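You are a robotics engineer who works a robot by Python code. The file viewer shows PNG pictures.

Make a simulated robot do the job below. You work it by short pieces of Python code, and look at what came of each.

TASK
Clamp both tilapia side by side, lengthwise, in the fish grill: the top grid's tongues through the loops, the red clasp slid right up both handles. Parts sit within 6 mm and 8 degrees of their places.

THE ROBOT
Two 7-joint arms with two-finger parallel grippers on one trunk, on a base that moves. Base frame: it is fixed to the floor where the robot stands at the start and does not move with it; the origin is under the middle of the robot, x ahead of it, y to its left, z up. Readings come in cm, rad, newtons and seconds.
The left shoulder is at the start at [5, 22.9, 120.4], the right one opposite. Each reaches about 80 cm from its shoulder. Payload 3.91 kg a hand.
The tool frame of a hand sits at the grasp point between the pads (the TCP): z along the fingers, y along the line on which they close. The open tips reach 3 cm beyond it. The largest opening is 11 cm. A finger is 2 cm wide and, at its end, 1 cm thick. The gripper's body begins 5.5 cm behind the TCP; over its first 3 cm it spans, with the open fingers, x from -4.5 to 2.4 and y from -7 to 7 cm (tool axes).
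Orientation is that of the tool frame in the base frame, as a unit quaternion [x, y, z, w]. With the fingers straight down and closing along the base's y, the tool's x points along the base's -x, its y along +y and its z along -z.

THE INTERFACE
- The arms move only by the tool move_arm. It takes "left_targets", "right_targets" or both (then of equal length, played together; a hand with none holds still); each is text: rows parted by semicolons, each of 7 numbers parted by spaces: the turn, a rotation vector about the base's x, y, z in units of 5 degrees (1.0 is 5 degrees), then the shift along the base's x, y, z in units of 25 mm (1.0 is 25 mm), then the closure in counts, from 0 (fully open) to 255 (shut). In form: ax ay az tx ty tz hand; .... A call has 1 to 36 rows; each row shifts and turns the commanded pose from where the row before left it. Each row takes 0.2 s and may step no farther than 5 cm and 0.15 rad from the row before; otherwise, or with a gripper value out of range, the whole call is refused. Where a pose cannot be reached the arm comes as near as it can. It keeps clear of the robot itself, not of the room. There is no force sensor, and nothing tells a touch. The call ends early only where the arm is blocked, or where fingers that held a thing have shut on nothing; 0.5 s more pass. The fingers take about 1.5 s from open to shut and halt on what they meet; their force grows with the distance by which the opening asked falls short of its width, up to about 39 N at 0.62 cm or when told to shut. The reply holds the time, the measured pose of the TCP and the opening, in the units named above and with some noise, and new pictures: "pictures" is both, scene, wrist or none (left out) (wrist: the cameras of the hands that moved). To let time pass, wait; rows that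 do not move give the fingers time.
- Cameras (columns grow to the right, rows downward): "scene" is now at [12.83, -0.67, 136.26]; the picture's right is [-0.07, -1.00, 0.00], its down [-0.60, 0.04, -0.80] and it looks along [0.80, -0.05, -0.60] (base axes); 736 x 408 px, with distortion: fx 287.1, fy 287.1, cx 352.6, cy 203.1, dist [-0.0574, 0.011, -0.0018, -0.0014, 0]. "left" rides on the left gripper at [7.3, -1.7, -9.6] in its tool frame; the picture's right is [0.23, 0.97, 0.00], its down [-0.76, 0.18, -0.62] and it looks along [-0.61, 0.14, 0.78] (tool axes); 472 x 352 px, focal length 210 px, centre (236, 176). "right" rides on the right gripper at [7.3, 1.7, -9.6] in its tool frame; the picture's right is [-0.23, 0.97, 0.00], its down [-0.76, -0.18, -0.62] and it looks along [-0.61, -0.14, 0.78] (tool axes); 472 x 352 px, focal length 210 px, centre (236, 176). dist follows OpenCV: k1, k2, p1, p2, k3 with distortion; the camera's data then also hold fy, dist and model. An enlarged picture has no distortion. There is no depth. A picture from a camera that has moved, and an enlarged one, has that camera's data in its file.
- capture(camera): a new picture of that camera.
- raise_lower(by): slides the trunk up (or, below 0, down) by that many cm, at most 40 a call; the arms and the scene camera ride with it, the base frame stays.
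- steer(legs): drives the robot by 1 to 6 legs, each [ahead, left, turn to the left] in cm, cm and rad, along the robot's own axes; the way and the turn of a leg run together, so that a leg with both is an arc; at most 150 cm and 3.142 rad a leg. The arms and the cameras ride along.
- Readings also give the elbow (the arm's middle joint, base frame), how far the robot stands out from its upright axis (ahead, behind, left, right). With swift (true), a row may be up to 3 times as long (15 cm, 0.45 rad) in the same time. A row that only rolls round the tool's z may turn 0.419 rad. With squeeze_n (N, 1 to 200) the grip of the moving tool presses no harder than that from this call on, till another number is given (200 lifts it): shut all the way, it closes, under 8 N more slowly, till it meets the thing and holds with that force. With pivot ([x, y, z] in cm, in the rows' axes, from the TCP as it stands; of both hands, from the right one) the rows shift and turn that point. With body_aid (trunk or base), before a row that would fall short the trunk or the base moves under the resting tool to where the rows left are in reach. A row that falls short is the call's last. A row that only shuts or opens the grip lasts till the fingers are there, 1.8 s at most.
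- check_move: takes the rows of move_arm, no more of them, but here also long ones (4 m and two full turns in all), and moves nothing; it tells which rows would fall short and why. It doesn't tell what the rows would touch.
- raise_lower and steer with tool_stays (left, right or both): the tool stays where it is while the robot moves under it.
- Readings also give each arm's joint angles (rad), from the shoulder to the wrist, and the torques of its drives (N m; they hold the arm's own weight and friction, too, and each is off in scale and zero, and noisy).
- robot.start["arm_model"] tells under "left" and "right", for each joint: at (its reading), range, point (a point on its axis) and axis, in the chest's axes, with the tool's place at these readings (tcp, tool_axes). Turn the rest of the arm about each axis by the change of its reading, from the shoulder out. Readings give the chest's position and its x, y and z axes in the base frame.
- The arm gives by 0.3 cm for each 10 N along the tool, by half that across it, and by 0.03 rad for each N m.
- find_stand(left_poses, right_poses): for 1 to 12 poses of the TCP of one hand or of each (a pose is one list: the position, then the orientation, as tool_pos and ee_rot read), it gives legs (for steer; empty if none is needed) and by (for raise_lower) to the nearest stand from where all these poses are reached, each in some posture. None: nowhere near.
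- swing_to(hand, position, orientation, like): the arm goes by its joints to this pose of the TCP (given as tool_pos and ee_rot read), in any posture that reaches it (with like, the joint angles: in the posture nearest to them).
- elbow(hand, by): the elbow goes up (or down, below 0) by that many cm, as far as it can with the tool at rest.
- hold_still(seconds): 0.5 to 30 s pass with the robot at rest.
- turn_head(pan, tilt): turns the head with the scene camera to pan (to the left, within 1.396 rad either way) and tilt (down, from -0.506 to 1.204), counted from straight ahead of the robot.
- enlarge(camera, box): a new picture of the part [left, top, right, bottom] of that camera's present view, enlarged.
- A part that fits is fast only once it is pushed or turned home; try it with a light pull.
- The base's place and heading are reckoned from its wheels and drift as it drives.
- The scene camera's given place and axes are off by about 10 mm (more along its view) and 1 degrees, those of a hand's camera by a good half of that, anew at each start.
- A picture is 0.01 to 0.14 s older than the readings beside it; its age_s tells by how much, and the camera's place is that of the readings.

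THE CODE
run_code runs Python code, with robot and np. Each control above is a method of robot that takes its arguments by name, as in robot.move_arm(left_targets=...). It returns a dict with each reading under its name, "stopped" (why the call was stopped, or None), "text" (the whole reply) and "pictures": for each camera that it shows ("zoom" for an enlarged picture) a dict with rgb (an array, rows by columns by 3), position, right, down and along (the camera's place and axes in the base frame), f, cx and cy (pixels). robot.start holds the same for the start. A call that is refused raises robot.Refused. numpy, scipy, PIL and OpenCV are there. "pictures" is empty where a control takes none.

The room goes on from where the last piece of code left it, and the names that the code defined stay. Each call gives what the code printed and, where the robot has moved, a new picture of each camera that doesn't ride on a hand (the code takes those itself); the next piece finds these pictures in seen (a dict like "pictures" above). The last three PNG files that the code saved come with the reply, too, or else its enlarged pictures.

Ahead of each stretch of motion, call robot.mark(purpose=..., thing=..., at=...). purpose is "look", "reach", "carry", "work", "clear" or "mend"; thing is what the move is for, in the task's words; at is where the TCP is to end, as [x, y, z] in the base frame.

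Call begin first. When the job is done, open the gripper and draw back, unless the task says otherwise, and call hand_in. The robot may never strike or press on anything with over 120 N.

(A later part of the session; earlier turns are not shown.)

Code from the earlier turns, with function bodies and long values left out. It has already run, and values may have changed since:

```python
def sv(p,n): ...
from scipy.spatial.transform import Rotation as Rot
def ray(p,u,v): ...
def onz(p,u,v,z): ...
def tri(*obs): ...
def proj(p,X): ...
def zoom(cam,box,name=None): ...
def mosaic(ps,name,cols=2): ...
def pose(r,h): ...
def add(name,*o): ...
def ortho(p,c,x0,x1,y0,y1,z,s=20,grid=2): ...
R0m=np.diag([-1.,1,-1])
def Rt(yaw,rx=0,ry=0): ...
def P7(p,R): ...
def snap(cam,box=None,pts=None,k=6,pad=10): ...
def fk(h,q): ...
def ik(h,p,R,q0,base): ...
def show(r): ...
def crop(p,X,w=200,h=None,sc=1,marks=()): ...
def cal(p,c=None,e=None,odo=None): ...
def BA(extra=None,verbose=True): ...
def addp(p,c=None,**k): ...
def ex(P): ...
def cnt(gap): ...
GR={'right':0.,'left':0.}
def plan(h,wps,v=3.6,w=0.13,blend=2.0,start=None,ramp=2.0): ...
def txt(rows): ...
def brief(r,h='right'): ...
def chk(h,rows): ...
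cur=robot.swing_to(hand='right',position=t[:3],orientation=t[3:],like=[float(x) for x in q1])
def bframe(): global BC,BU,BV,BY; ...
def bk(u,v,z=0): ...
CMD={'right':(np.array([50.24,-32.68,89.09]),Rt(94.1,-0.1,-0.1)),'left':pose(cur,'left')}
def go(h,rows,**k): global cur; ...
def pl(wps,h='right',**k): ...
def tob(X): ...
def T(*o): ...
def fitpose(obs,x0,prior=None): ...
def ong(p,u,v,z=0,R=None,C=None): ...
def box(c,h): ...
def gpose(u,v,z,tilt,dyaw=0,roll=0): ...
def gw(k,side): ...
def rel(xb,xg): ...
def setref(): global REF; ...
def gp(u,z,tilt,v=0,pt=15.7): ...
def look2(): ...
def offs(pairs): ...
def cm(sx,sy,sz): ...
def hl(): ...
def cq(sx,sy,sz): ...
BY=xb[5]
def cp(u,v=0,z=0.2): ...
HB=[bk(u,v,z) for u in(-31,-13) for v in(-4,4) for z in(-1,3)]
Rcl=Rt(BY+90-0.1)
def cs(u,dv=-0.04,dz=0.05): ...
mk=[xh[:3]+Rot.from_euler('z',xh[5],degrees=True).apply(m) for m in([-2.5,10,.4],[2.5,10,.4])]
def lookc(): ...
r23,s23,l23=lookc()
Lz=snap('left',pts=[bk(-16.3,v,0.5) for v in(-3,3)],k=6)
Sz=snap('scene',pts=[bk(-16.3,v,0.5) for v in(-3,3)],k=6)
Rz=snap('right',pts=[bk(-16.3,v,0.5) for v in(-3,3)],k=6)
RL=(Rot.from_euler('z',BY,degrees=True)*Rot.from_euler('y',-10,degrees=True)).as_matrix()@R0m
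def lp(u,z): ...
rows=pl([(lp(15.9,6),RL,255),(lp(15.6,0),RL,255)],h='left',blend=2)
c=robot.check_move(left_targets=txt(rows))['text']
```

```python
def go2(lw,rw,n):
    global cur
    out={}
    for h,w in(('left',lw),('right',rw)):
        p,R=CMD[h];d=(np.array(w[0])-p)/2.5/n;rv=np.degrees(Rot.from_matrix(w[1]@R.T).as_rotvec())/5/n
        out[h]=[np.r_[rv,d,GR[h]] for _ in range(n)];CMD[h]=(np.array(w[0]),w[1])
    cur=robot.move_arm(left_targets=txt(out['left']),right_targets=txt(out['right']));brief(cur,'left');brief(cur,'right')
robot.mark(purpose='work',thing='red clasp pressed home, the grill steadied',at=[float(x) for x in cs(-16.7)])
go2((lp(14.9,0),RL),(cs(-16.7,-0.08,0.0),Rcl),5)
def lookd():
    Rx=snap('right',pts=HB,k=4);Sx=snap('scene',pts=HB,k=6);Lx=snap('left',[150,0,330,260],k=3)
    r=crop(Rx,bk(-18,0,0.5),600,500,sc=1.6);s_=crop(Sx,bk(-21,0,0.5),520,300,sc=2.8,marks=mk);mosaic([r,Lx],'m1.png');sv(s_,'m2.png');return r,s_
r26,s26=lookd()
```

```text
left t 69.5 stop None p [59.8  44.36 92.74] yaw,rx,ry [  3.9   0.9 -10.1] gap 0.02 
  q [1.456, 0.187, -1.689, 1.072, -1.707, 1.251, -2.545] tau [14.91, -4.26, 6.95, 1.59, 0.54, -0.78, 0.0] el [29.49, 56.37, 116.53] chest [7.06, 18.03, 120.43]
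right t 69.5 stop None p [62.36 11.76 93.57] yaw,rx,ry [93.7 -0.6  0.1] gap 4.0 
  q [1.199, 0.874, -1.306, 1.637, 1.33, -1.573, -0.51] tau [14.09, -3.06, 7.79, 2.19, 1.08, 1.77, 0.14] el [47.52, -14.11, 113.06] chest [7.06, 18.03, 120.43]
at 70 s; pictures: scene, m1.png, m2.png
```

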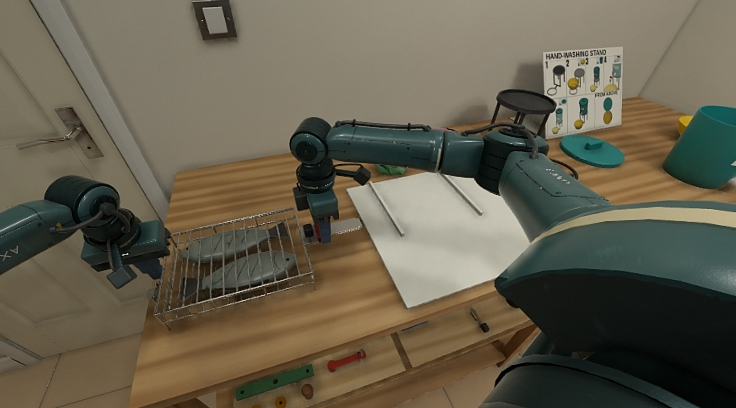

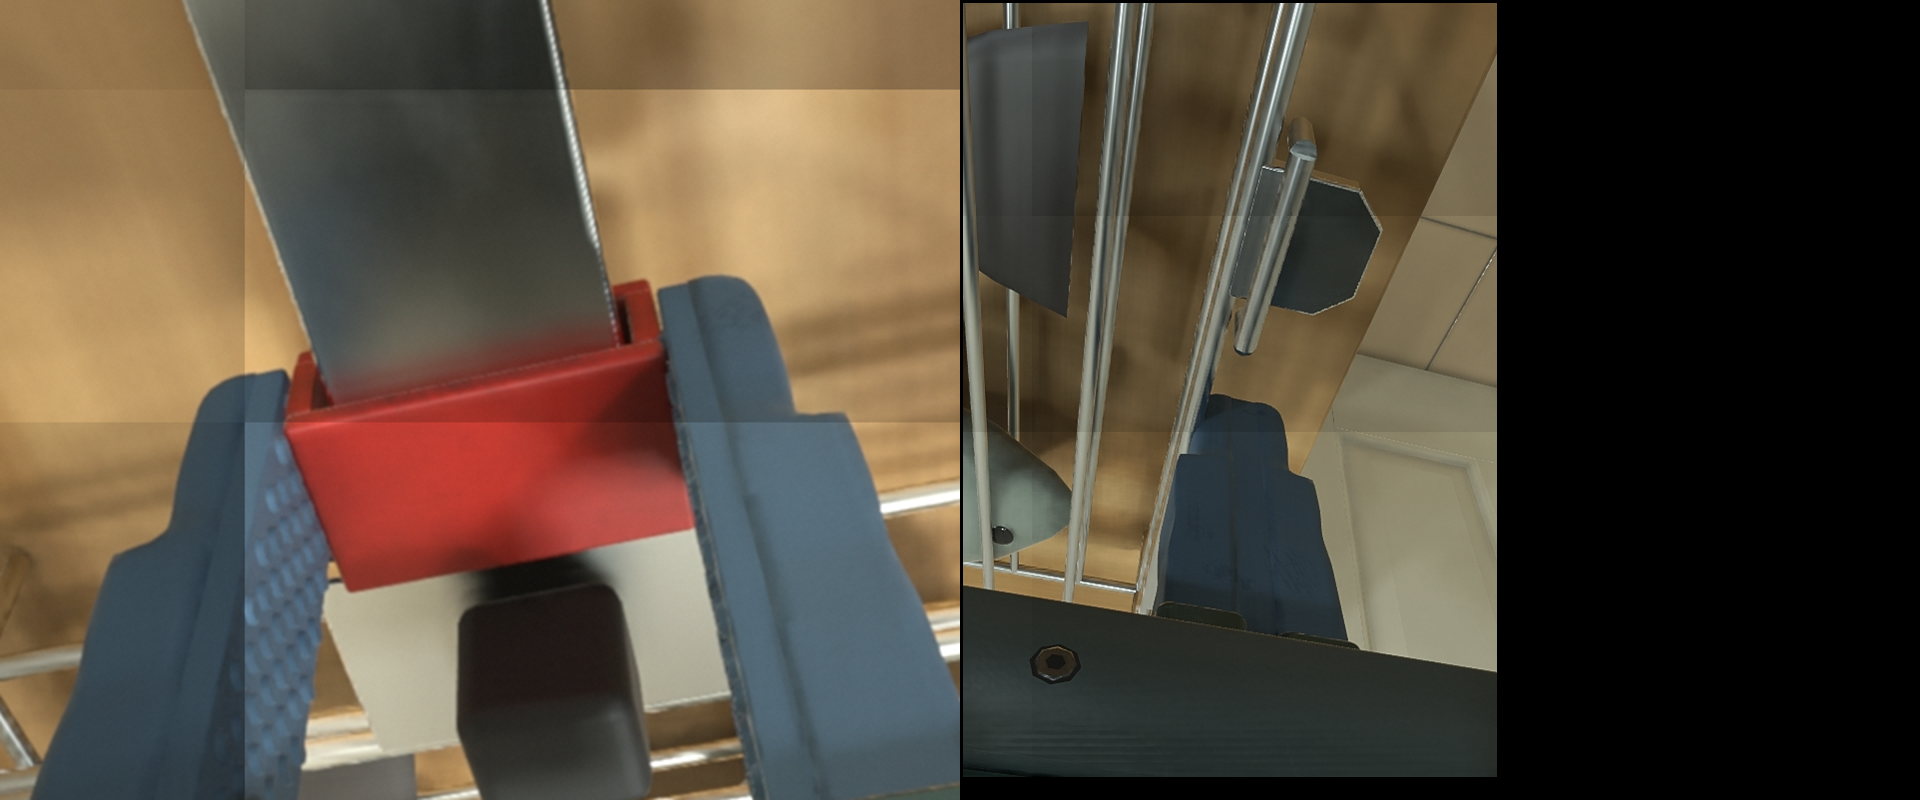

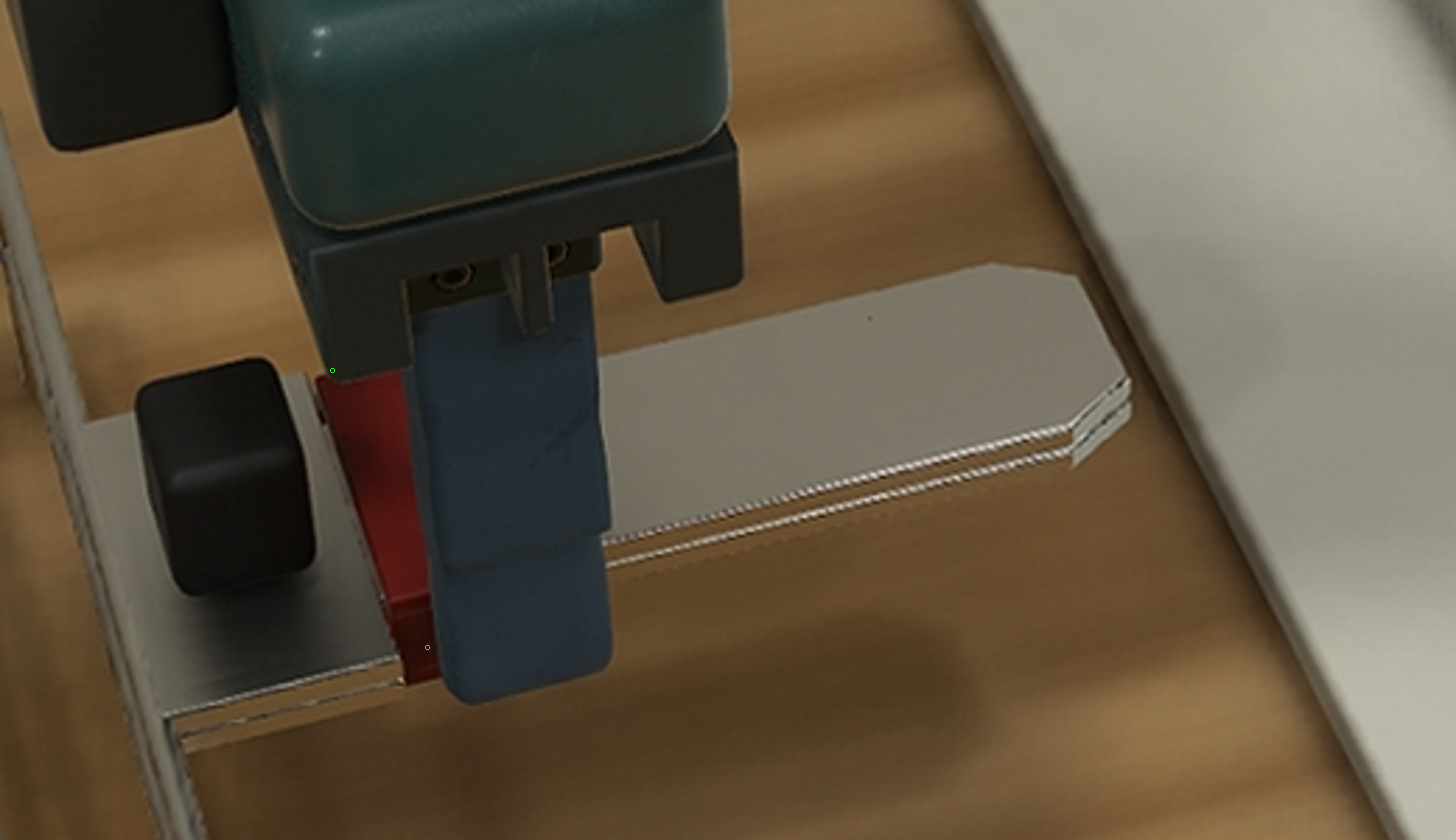

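```python
go2((lp(14.3,0),RL),(cs(-16.1,-0.1,0.0),Rcl),3)
tq=np.array(cur['right_joint torques']);print('F',np.hypot(tq[4]-0.1,tq[5]+0.05)/0.213)
r27,s27=lookd()
```

```text
left t 70.4 stop None p [59.8  44.41 92.75] yaw,rx,ry [  4.2   1.8 -10. ] gap 0.02 
  q [1.461, 0.183, -1.693, 1.073, -1.716, 1.258, -2.531] tau [13.15, -10.34, 8.5, 5.57, 2.35, -1.64, 0.07] el [29.84, 56.33, 116.89] chest [7.07, 18.02, 120.34]
right t 70.4 stop None p [62.29 11.94 93.44] yaw,rx,ry [93.6 -1.5  0. ] gap 4.01 
  q [1.218, 0.866, -1.328, 1.632, 1.333, -1.578, -0.497] tau [14.3, -9.02, 8.5, 3.76, 2.21, 4.3, 0.27] el [47.95, -13.94, 113.42] chest [7.07, 18.02, 120.34]
F 22.698256029395573
at 70 s; pictures: scene, m1.png, m2.png
```

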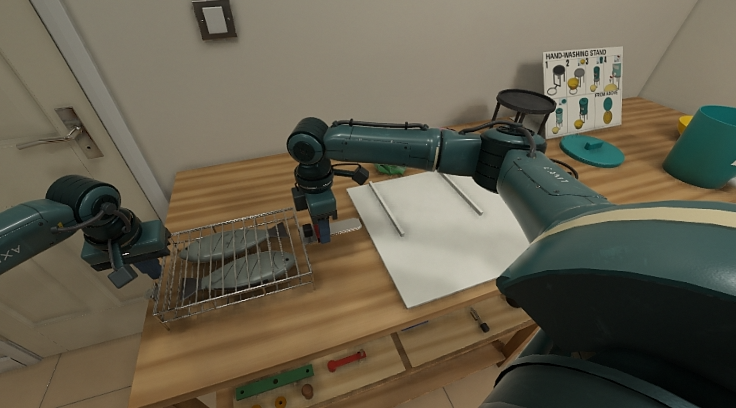

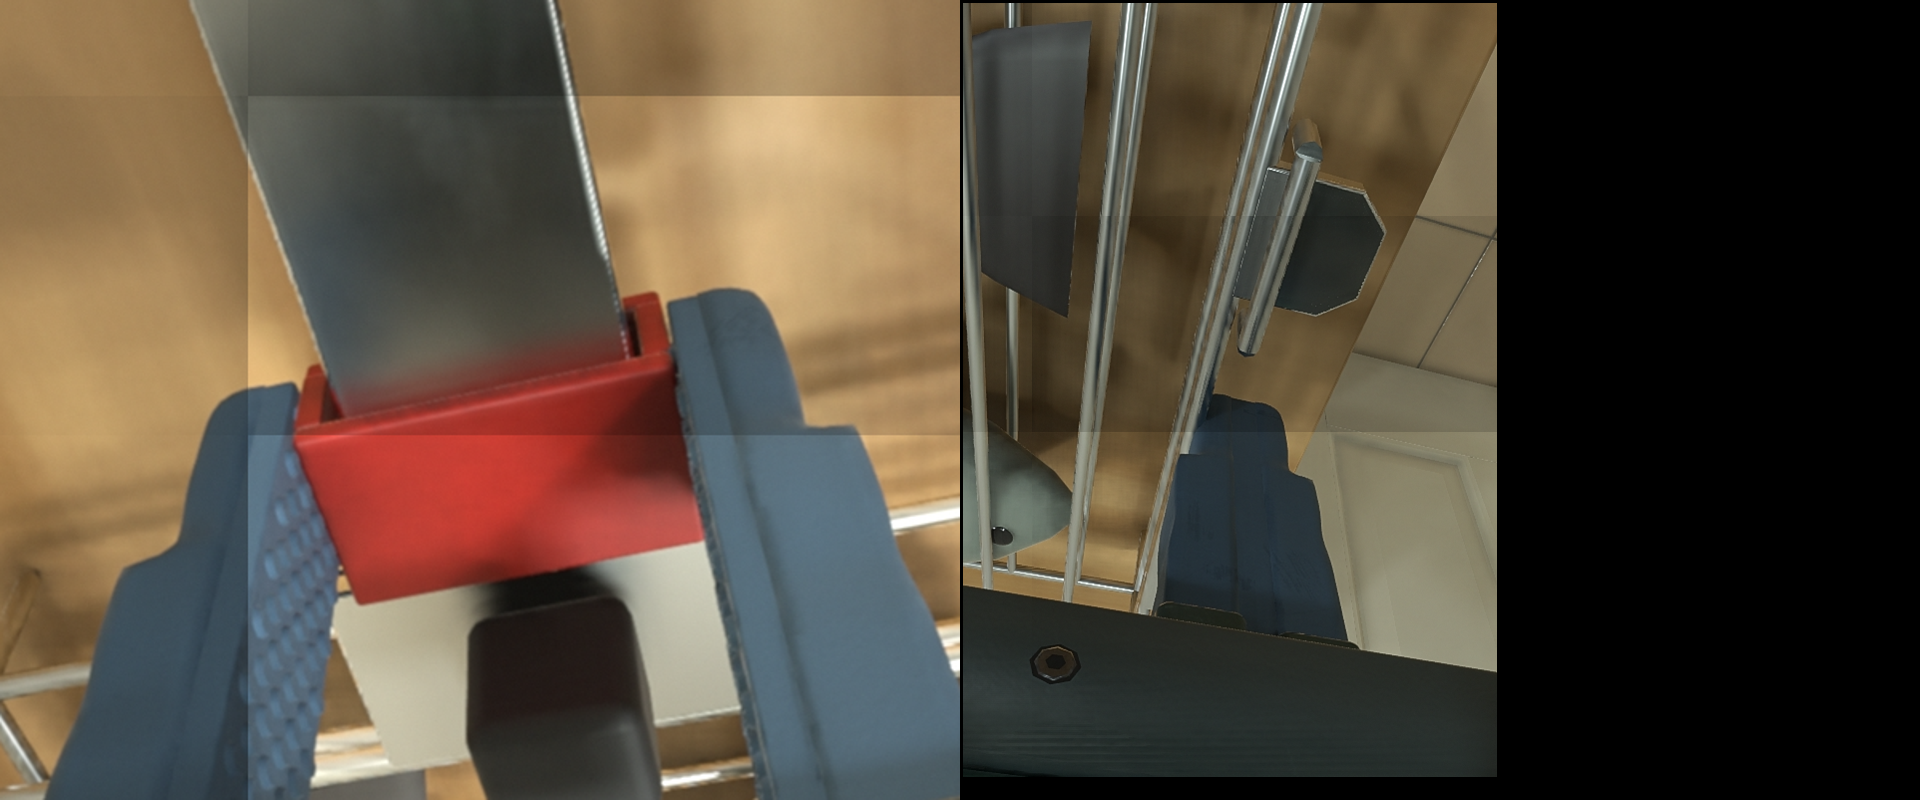

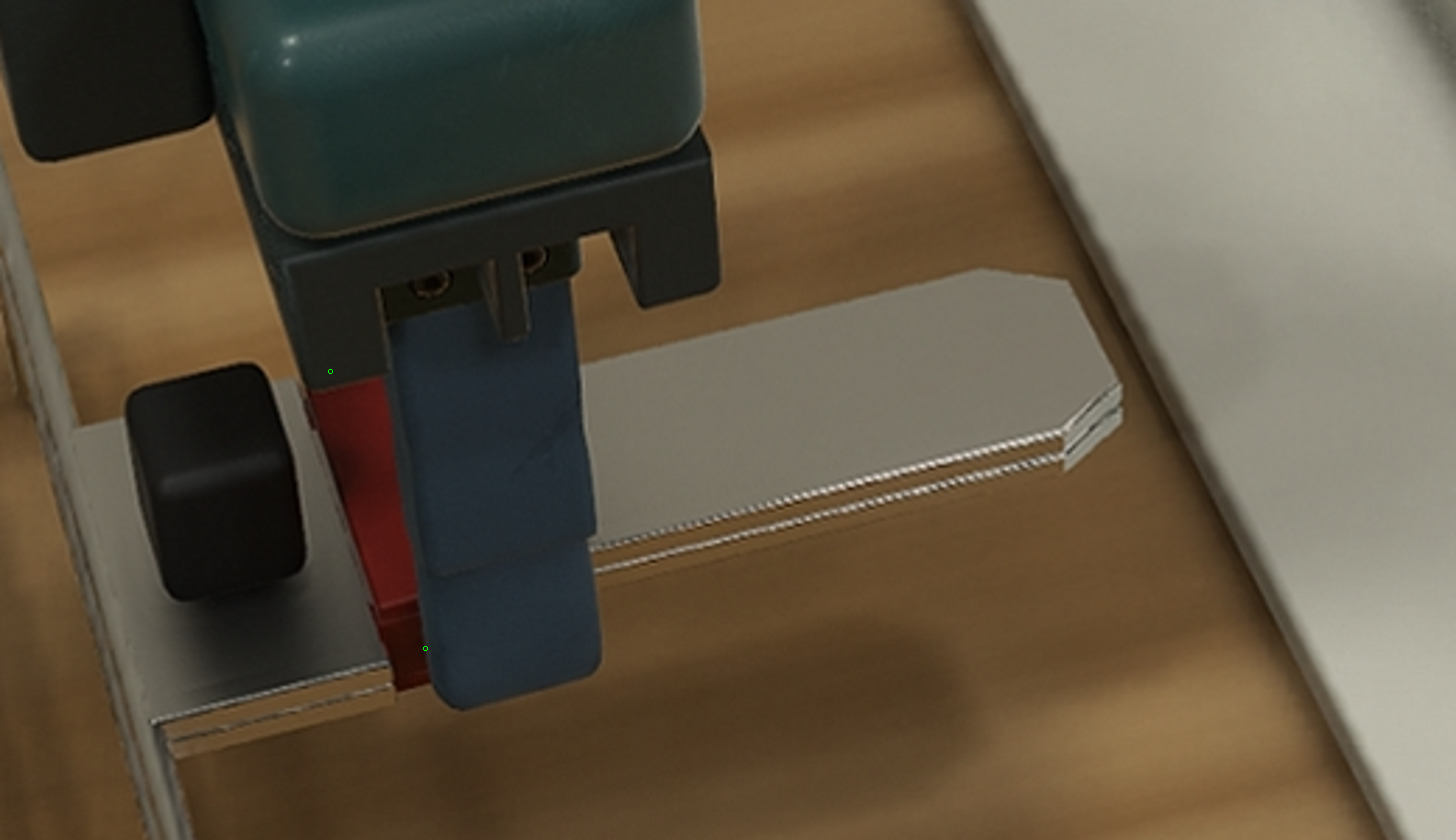

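```python
robot.mark(purpose='work',thing='red clasp, light pull to check it',at=[float(x) for x in cs(-17.4)])
go2((lp(15.25,0),RL),(cs(-17.4,-0.1,0.0),Rcl),4)
r28,s28=lookd()
```

```text
left t 71.7 stop None p [59.77 44.5  92.71] yaw,rx,ry [ 3.6  0.7 -9.8] gap 0.02 
  q [1.457, 0.19, -1.686, 1.072, -1.702, 1.253, -2.555] tau [14.47, -1.2, 6.91, 0.31, 0.05, -0.32, -0.02] el [29.86, 56.42, 116.83] chest [7.08, 18.08, 120.34]
right t 71.7 stop None p [62.18 11.67 93.37] yaw,rx,ry [93.8  0.2  0. ] gap 4.0 
  q [1.208, 0.89, -1.318, 1.649, 1.344, -1.552, -0.511] tau [12.82, 3.1, 6.8, 1.16, 0.17, -0.07, 0.03] el [47.67, -14.59, 113.53] chest [7.08, 18.08, 120.34]
at 72 s; pictures: scene, m1.png, m2.png
```

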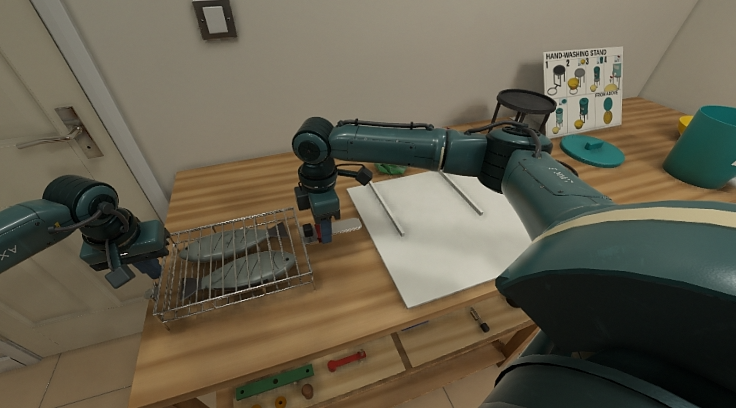

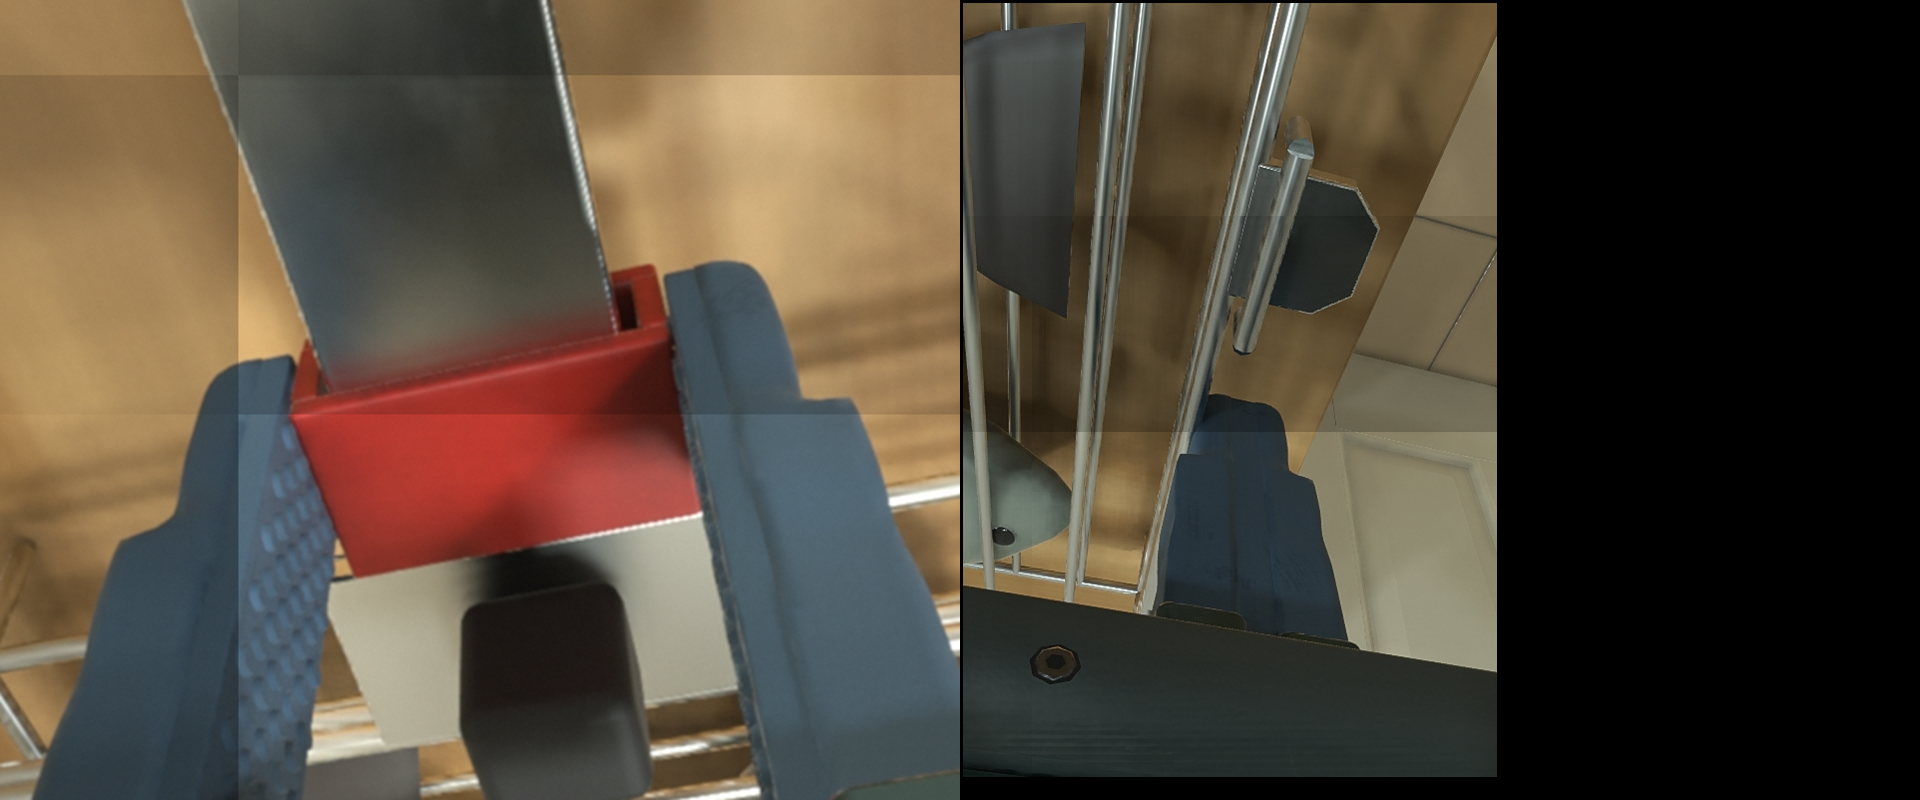

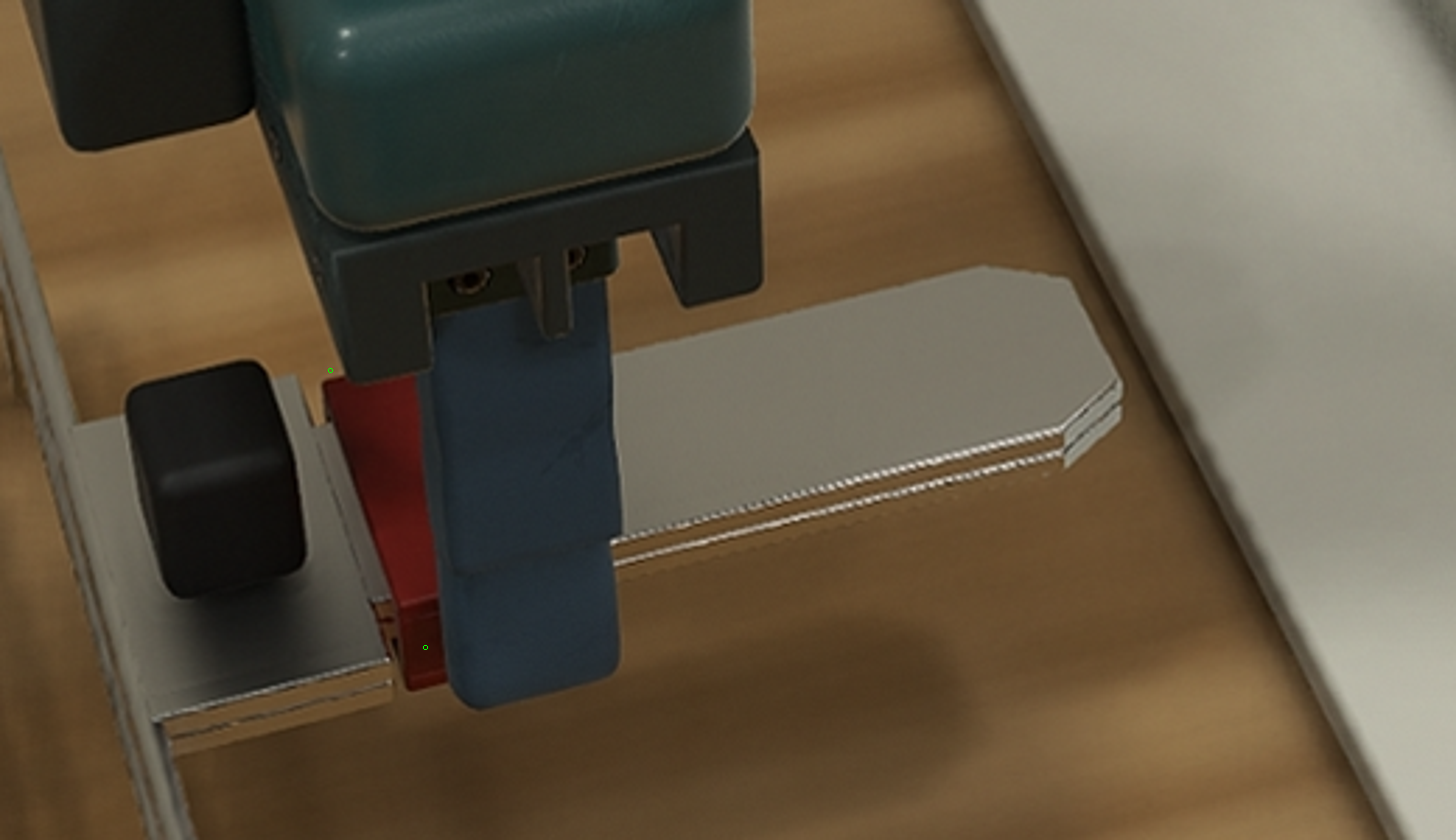

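```python
robot.mark(purpose='work',thing='red clasp right up both handles',at=[float(x) for x in cs(-17.0)])
go('right',pl([(cs(-17.0,-0.05,-0.02),Rcl)],v=0.5))
robot.mark(purpose='clear',thing='red clasp and fish grill',at=[float(x) for x in cs(-23,-8,14)])
go('right',[np.r_[np.zeros(6),round(cnt(6.5))]])
r29,s29=lookd()
```

```text
right t 72.3 stop None p [62.39 12.04 93.25] yaw,rx,ry [93.7  0.   0. ] gap 4.0 
  q [1.208, 0.881, -1.319, 1.641, 1.342, -1.555, -0.51] tau [13.94, 1.07, 6.84, 1.06, 0.11, 0.33, 0.09] el [47.71, -14.16, 113.38] chest [7.08, 18.07, 120.34]
  cmd [62.2  11.95 93.28] [93.7  0.   0. ]
right t 73.3 stop None p [62.23 12.15 93.32] yaw,rx,ry [93.7  0.   0. ] gap 6.52 
  q [1.21, 0.878, -1.319, 1.641, 1.342, -1.555, -0.504] tau [12.92, 2.98, 6.67, 0.91, 0.14, -0.07, 0.04] el [47.64, -14.35, 113.15] chest [7.08, 18.08, 120.34]
  cmd [62.2  11.95 93.28] [93.7  0.   0. ]
at 73 s; pictures: scene, m1.png, m2.png
```

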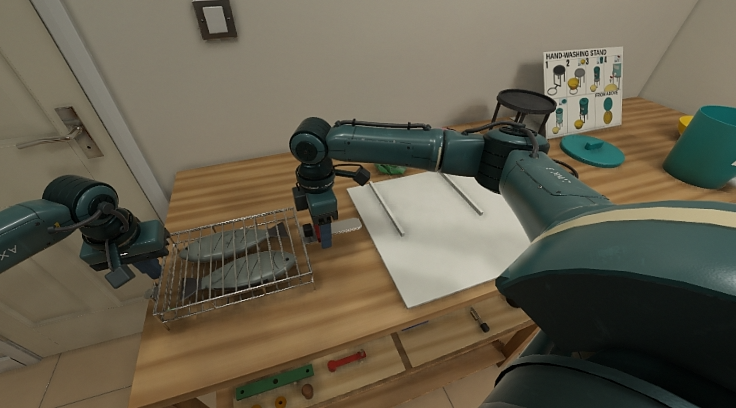

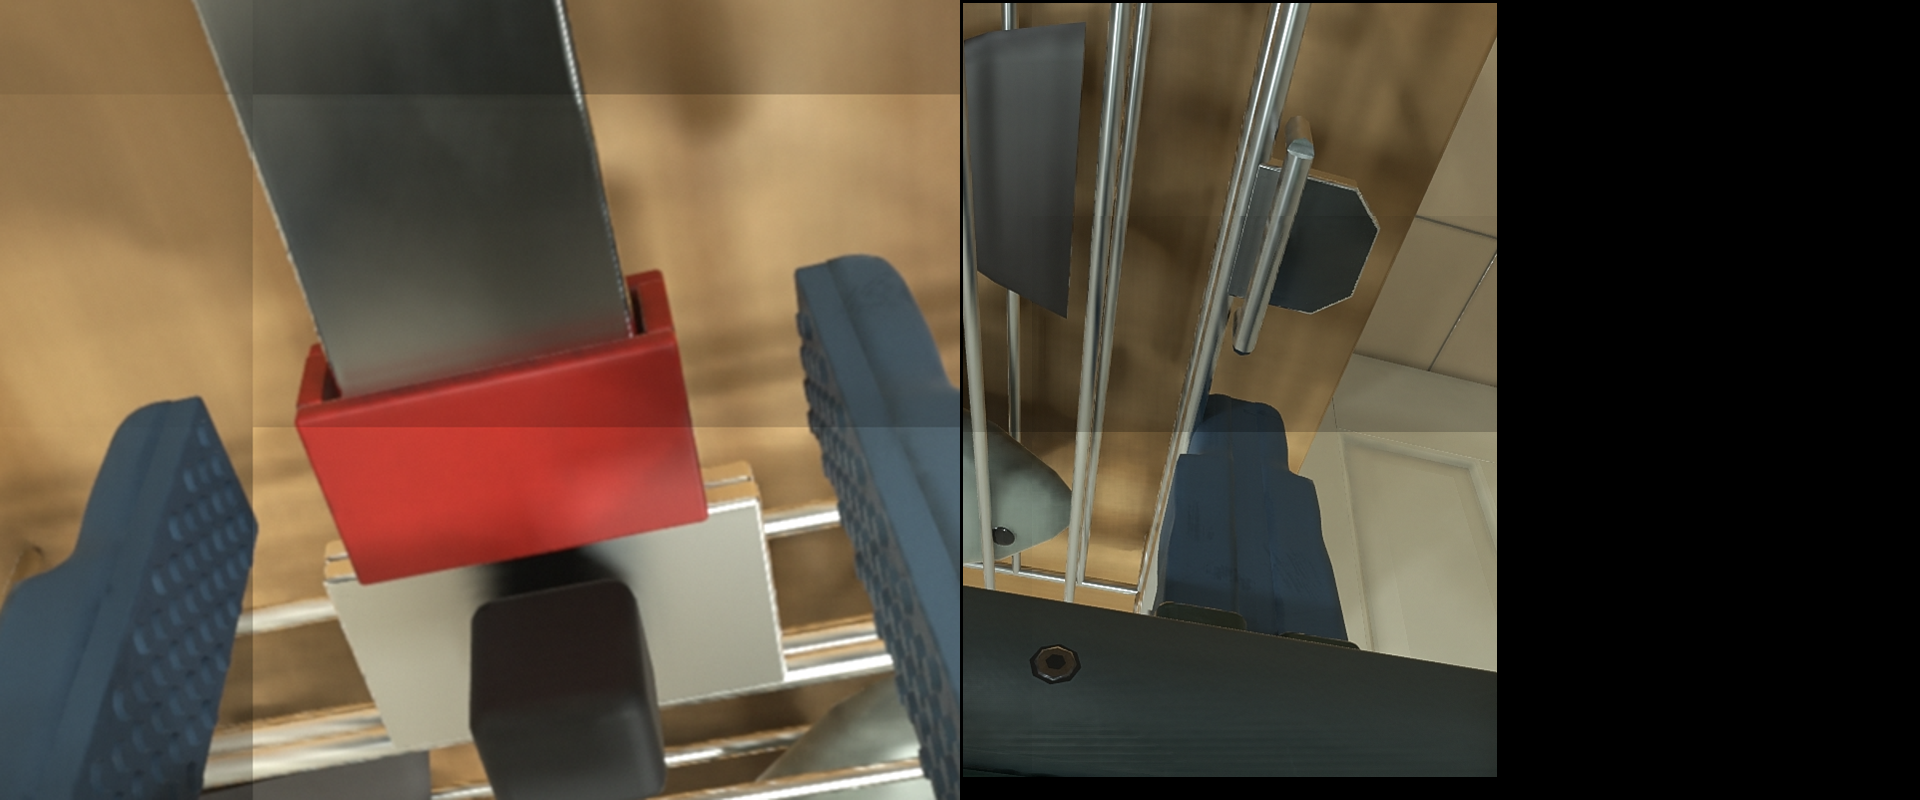

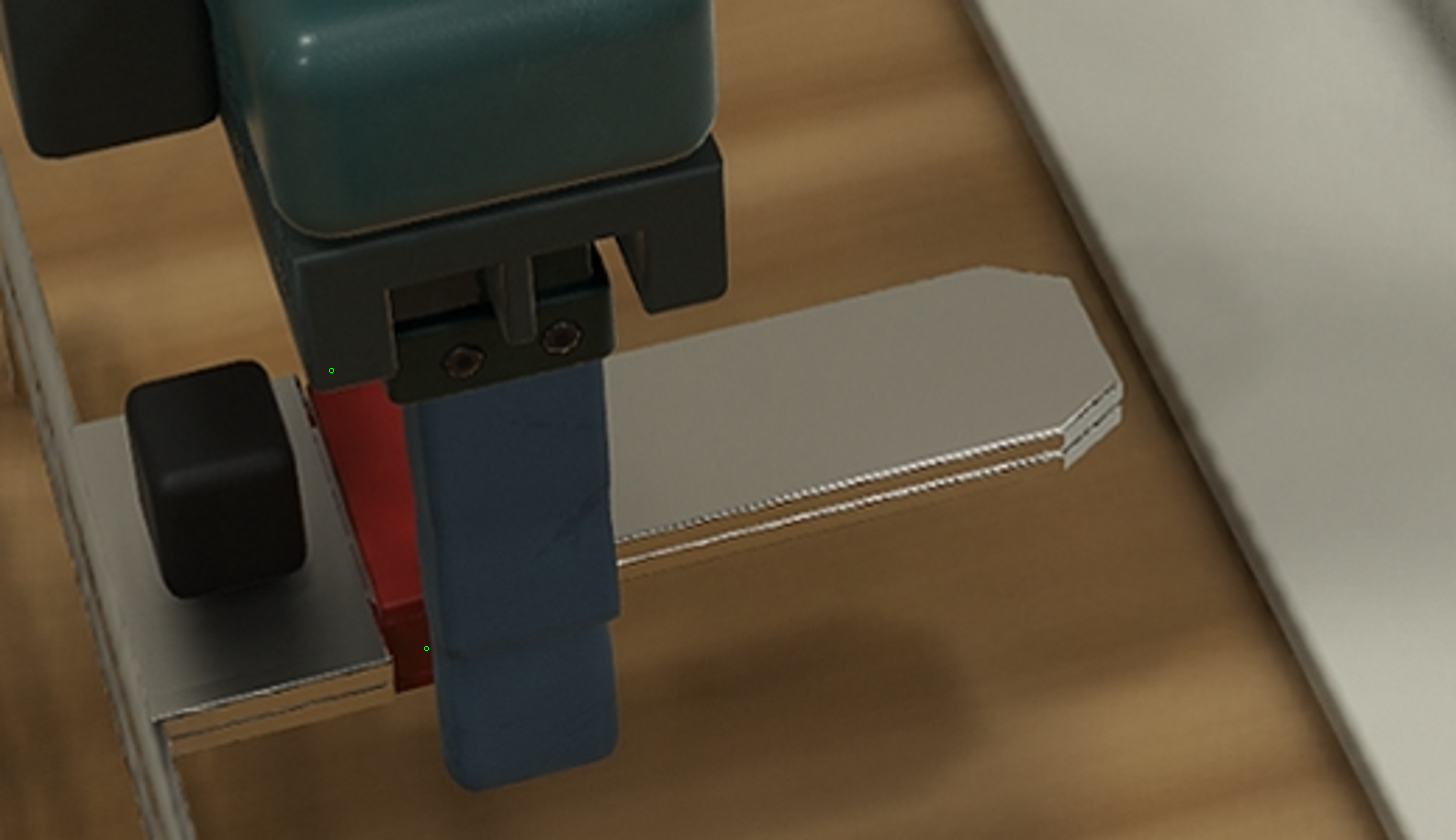

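```python
robot.mark(purpose='clear',thing='fish grill',at=[55,0,108])
rl=pl([(lp(17,4.5),RL,255),([50,47,110],Rt(10),0)],h='left',v=3.0,blend=1.2)
rr=pl([(CMD['right'][0]+[0,-0.5,6],Rcl,cnt(8)),([55,0,108],Rcl,0)],v=3.0,blend=1.2)
n=max(len(rl),len(rr))
for rws in(rl,rr):
    while len(rws)<n: rws.append(np.r_[np.zeros(6),rws[-1][6]])
cur=robot.move_arm(left_targets=txt(rl),right_targets=txt(rr));brief(cur,'left');brief(cur,'right')
AB=[bk(u,v,z) for u in(-28,18) for v in(-11,11) for z in(-6,3)]
S30=snap('scene',pts=AB);R30=snap('right',[0,0,472,260],k=3);L30=snap('left',[0,0,472,260],k=3)
b30=crop(S30,bk(-4,-1,-1),1560,900,0.95);sv(b30,'m1.png');sv(R30,'m2.png');sv(L30,'m3.png')
```

```text
left t 75.7 stop None p [ 49.86  46.96 109.99] yaw,rx,ry [ 9.9  0.1 -0.2] gap 11.01 
  q [1.759, 0.449, -1.571, 1.464, -1.412, 1.669, -2.34] tau [13.17, -1.01, 6.64, -1.41, 0.01, 0.07, -0.05] el [24.62, 62.93, 125.67] chest [7.09, 18.06, 120.33]
right t 75.7 stop None p [ 5.5150e+01 -1.0000e-02  1.0815e+02] yaw,rx,ry [93.8  0.2  0.2] gap 10.82 
  q [1.389, 1.332, -1.138, 2.04, 1.653, -1.82, -0.532] tau [9.0, 1.37, 6.18, -0.75, 0.11, -0.15, 0.09] el [40.26, -25.05, 119.59] chest [7.09, 18.06, 120.33]
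at 76 s; pictures: scene, m1.png, m2.png, m3.png
```

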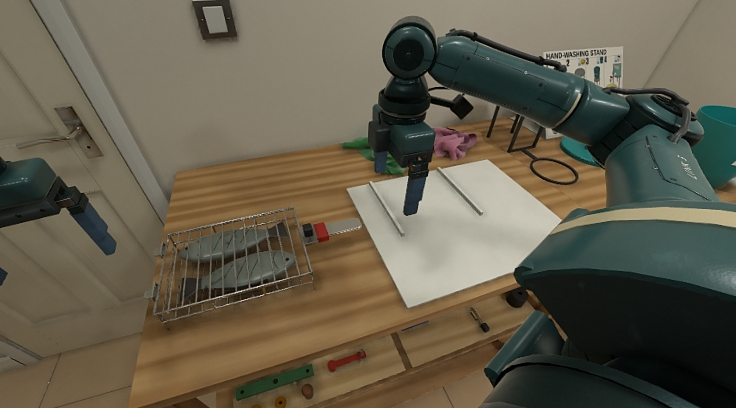

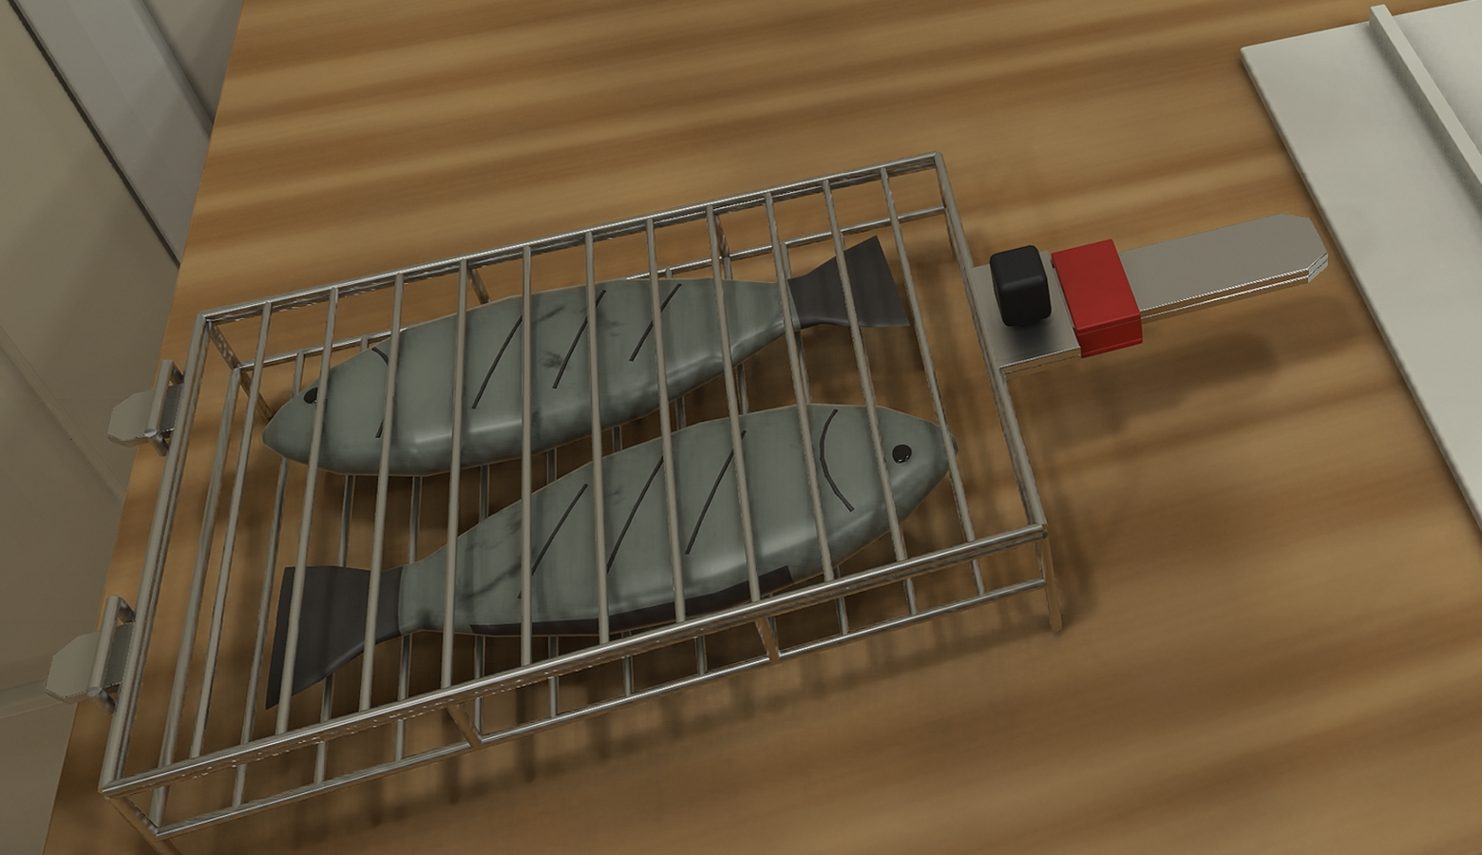

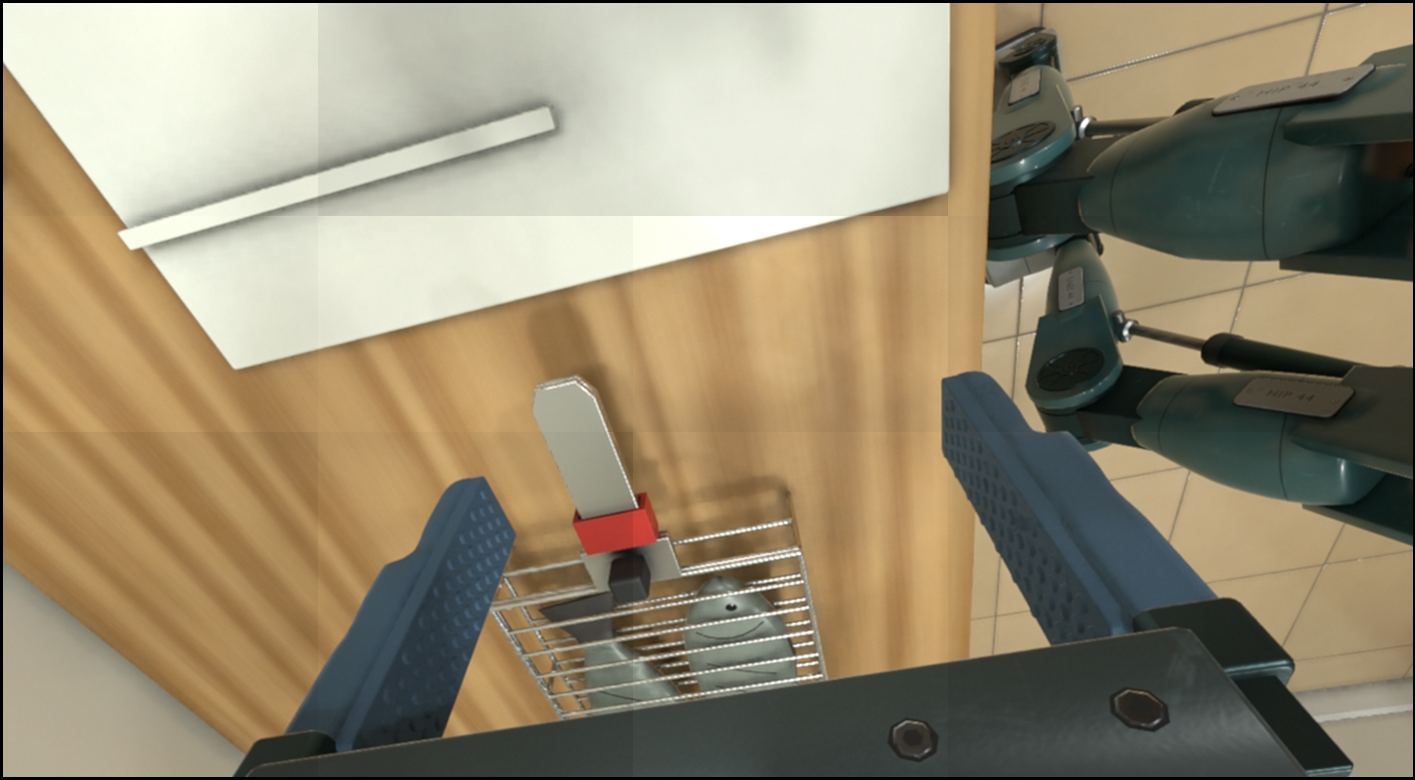

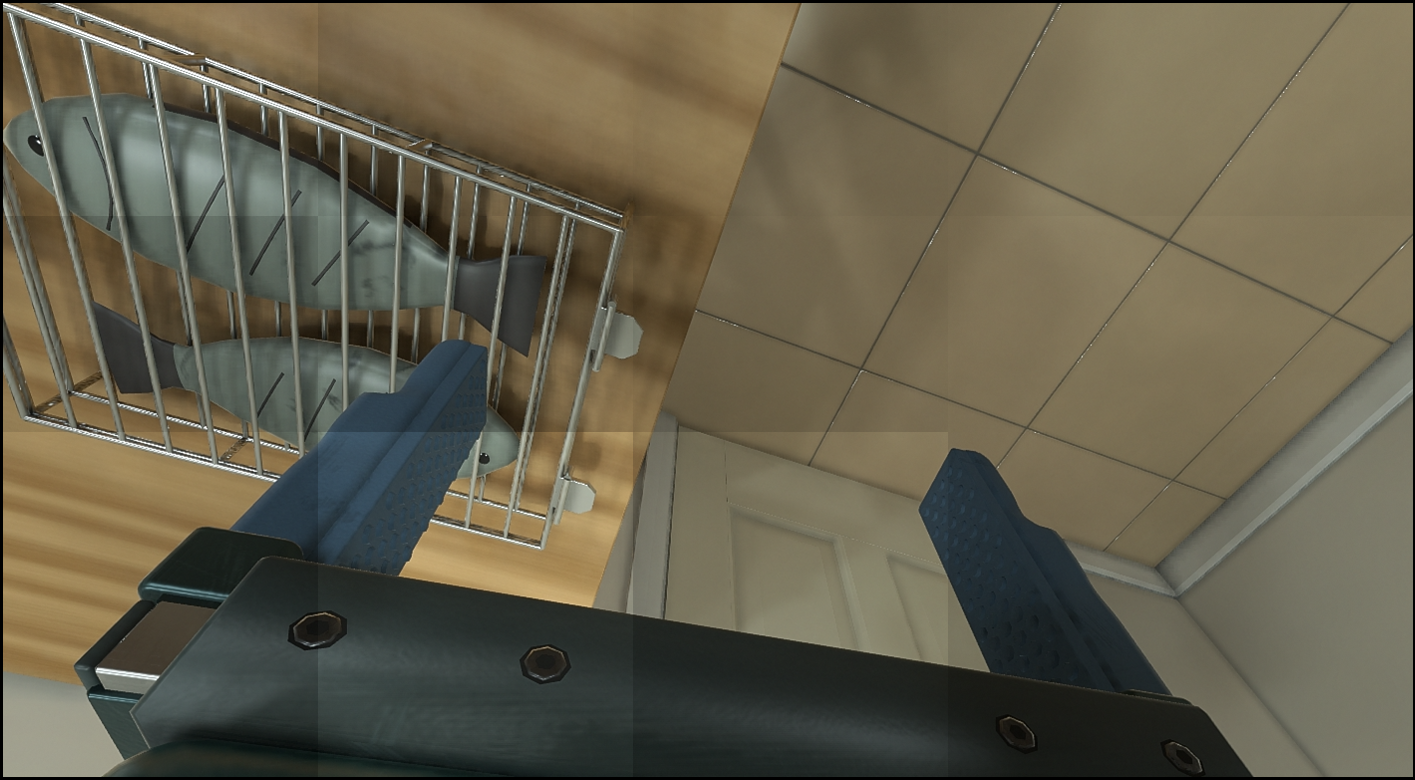

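```python
Q={}
for n,o in dict(NR=[(b30,1042,527),(R30,797,552)],FR=[(b30,938,155),(L30,27,418)],NL=[(b30,106,790),(L30,619,231)],FL=[(b30,203,318),(L30,541,547)],
 AtN=[(b30,910,325),(L30,92,301)],AtF=[(b30,877,235),(L30,121,393)],An=[(b30,262,438),(L30,519,450)],BtN=[(b30,267,710),(L30,546,257)],BtF=[(b30,285,567),(L30,528,357)],Bn=[(b30,958,445),(L30,3,133)],
 cN=[(b30,1079,331),(R30,658,541)],cF=[(b30,1052,253),(R30,589,555)],sN=[(b30,1080,349),(R30,669,539)]).items():
    X,e=T(*o);Q[n]=X
C=np.mean([Q[n] for n in('NR','FR','NL','FL')],0);eu=Q['NL']+Q['FL']-Q['NR']-Q['FR'];eu[2]=0;eu/=np.linalg.norm(eu);ev=np.array([eu[1],-eu[0],0])
f=lambda X:np.array([(X-C)@eu,(X-C)@ev,X[2]-C[2]]).round(2)
print('grill',C.round(2))
for k in'AB':
    t=f((Q[k+'tN']+Q[k+'tF'])/2);n=f(Q[k+'n']);print(k,'centre',((t+n)/2).round(2),'angle',np.degrees(np.arctan((n[1]-t[1])/(n[0]-t[0]))).round(1))
print('clasp front',f(Q['cN']),f(Q['cF']),'shoulder',f(Q['sN']))
```

```text
grill [61.1  29.88 91.12]
A centre [ 0.17  4.54 -1.57] angle -6.0
B centre [-0.57 -4.27 -1.59] angle 1.1
clasp front [-16.53  -2.28   0.65] [-16.51   1.73   0.74] shoulder [-16.37  -2.87   0.42]
at 76 s; pictures: none, as the robot has not moved
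```

Request:
hand_in()

```text
Handed in.
```

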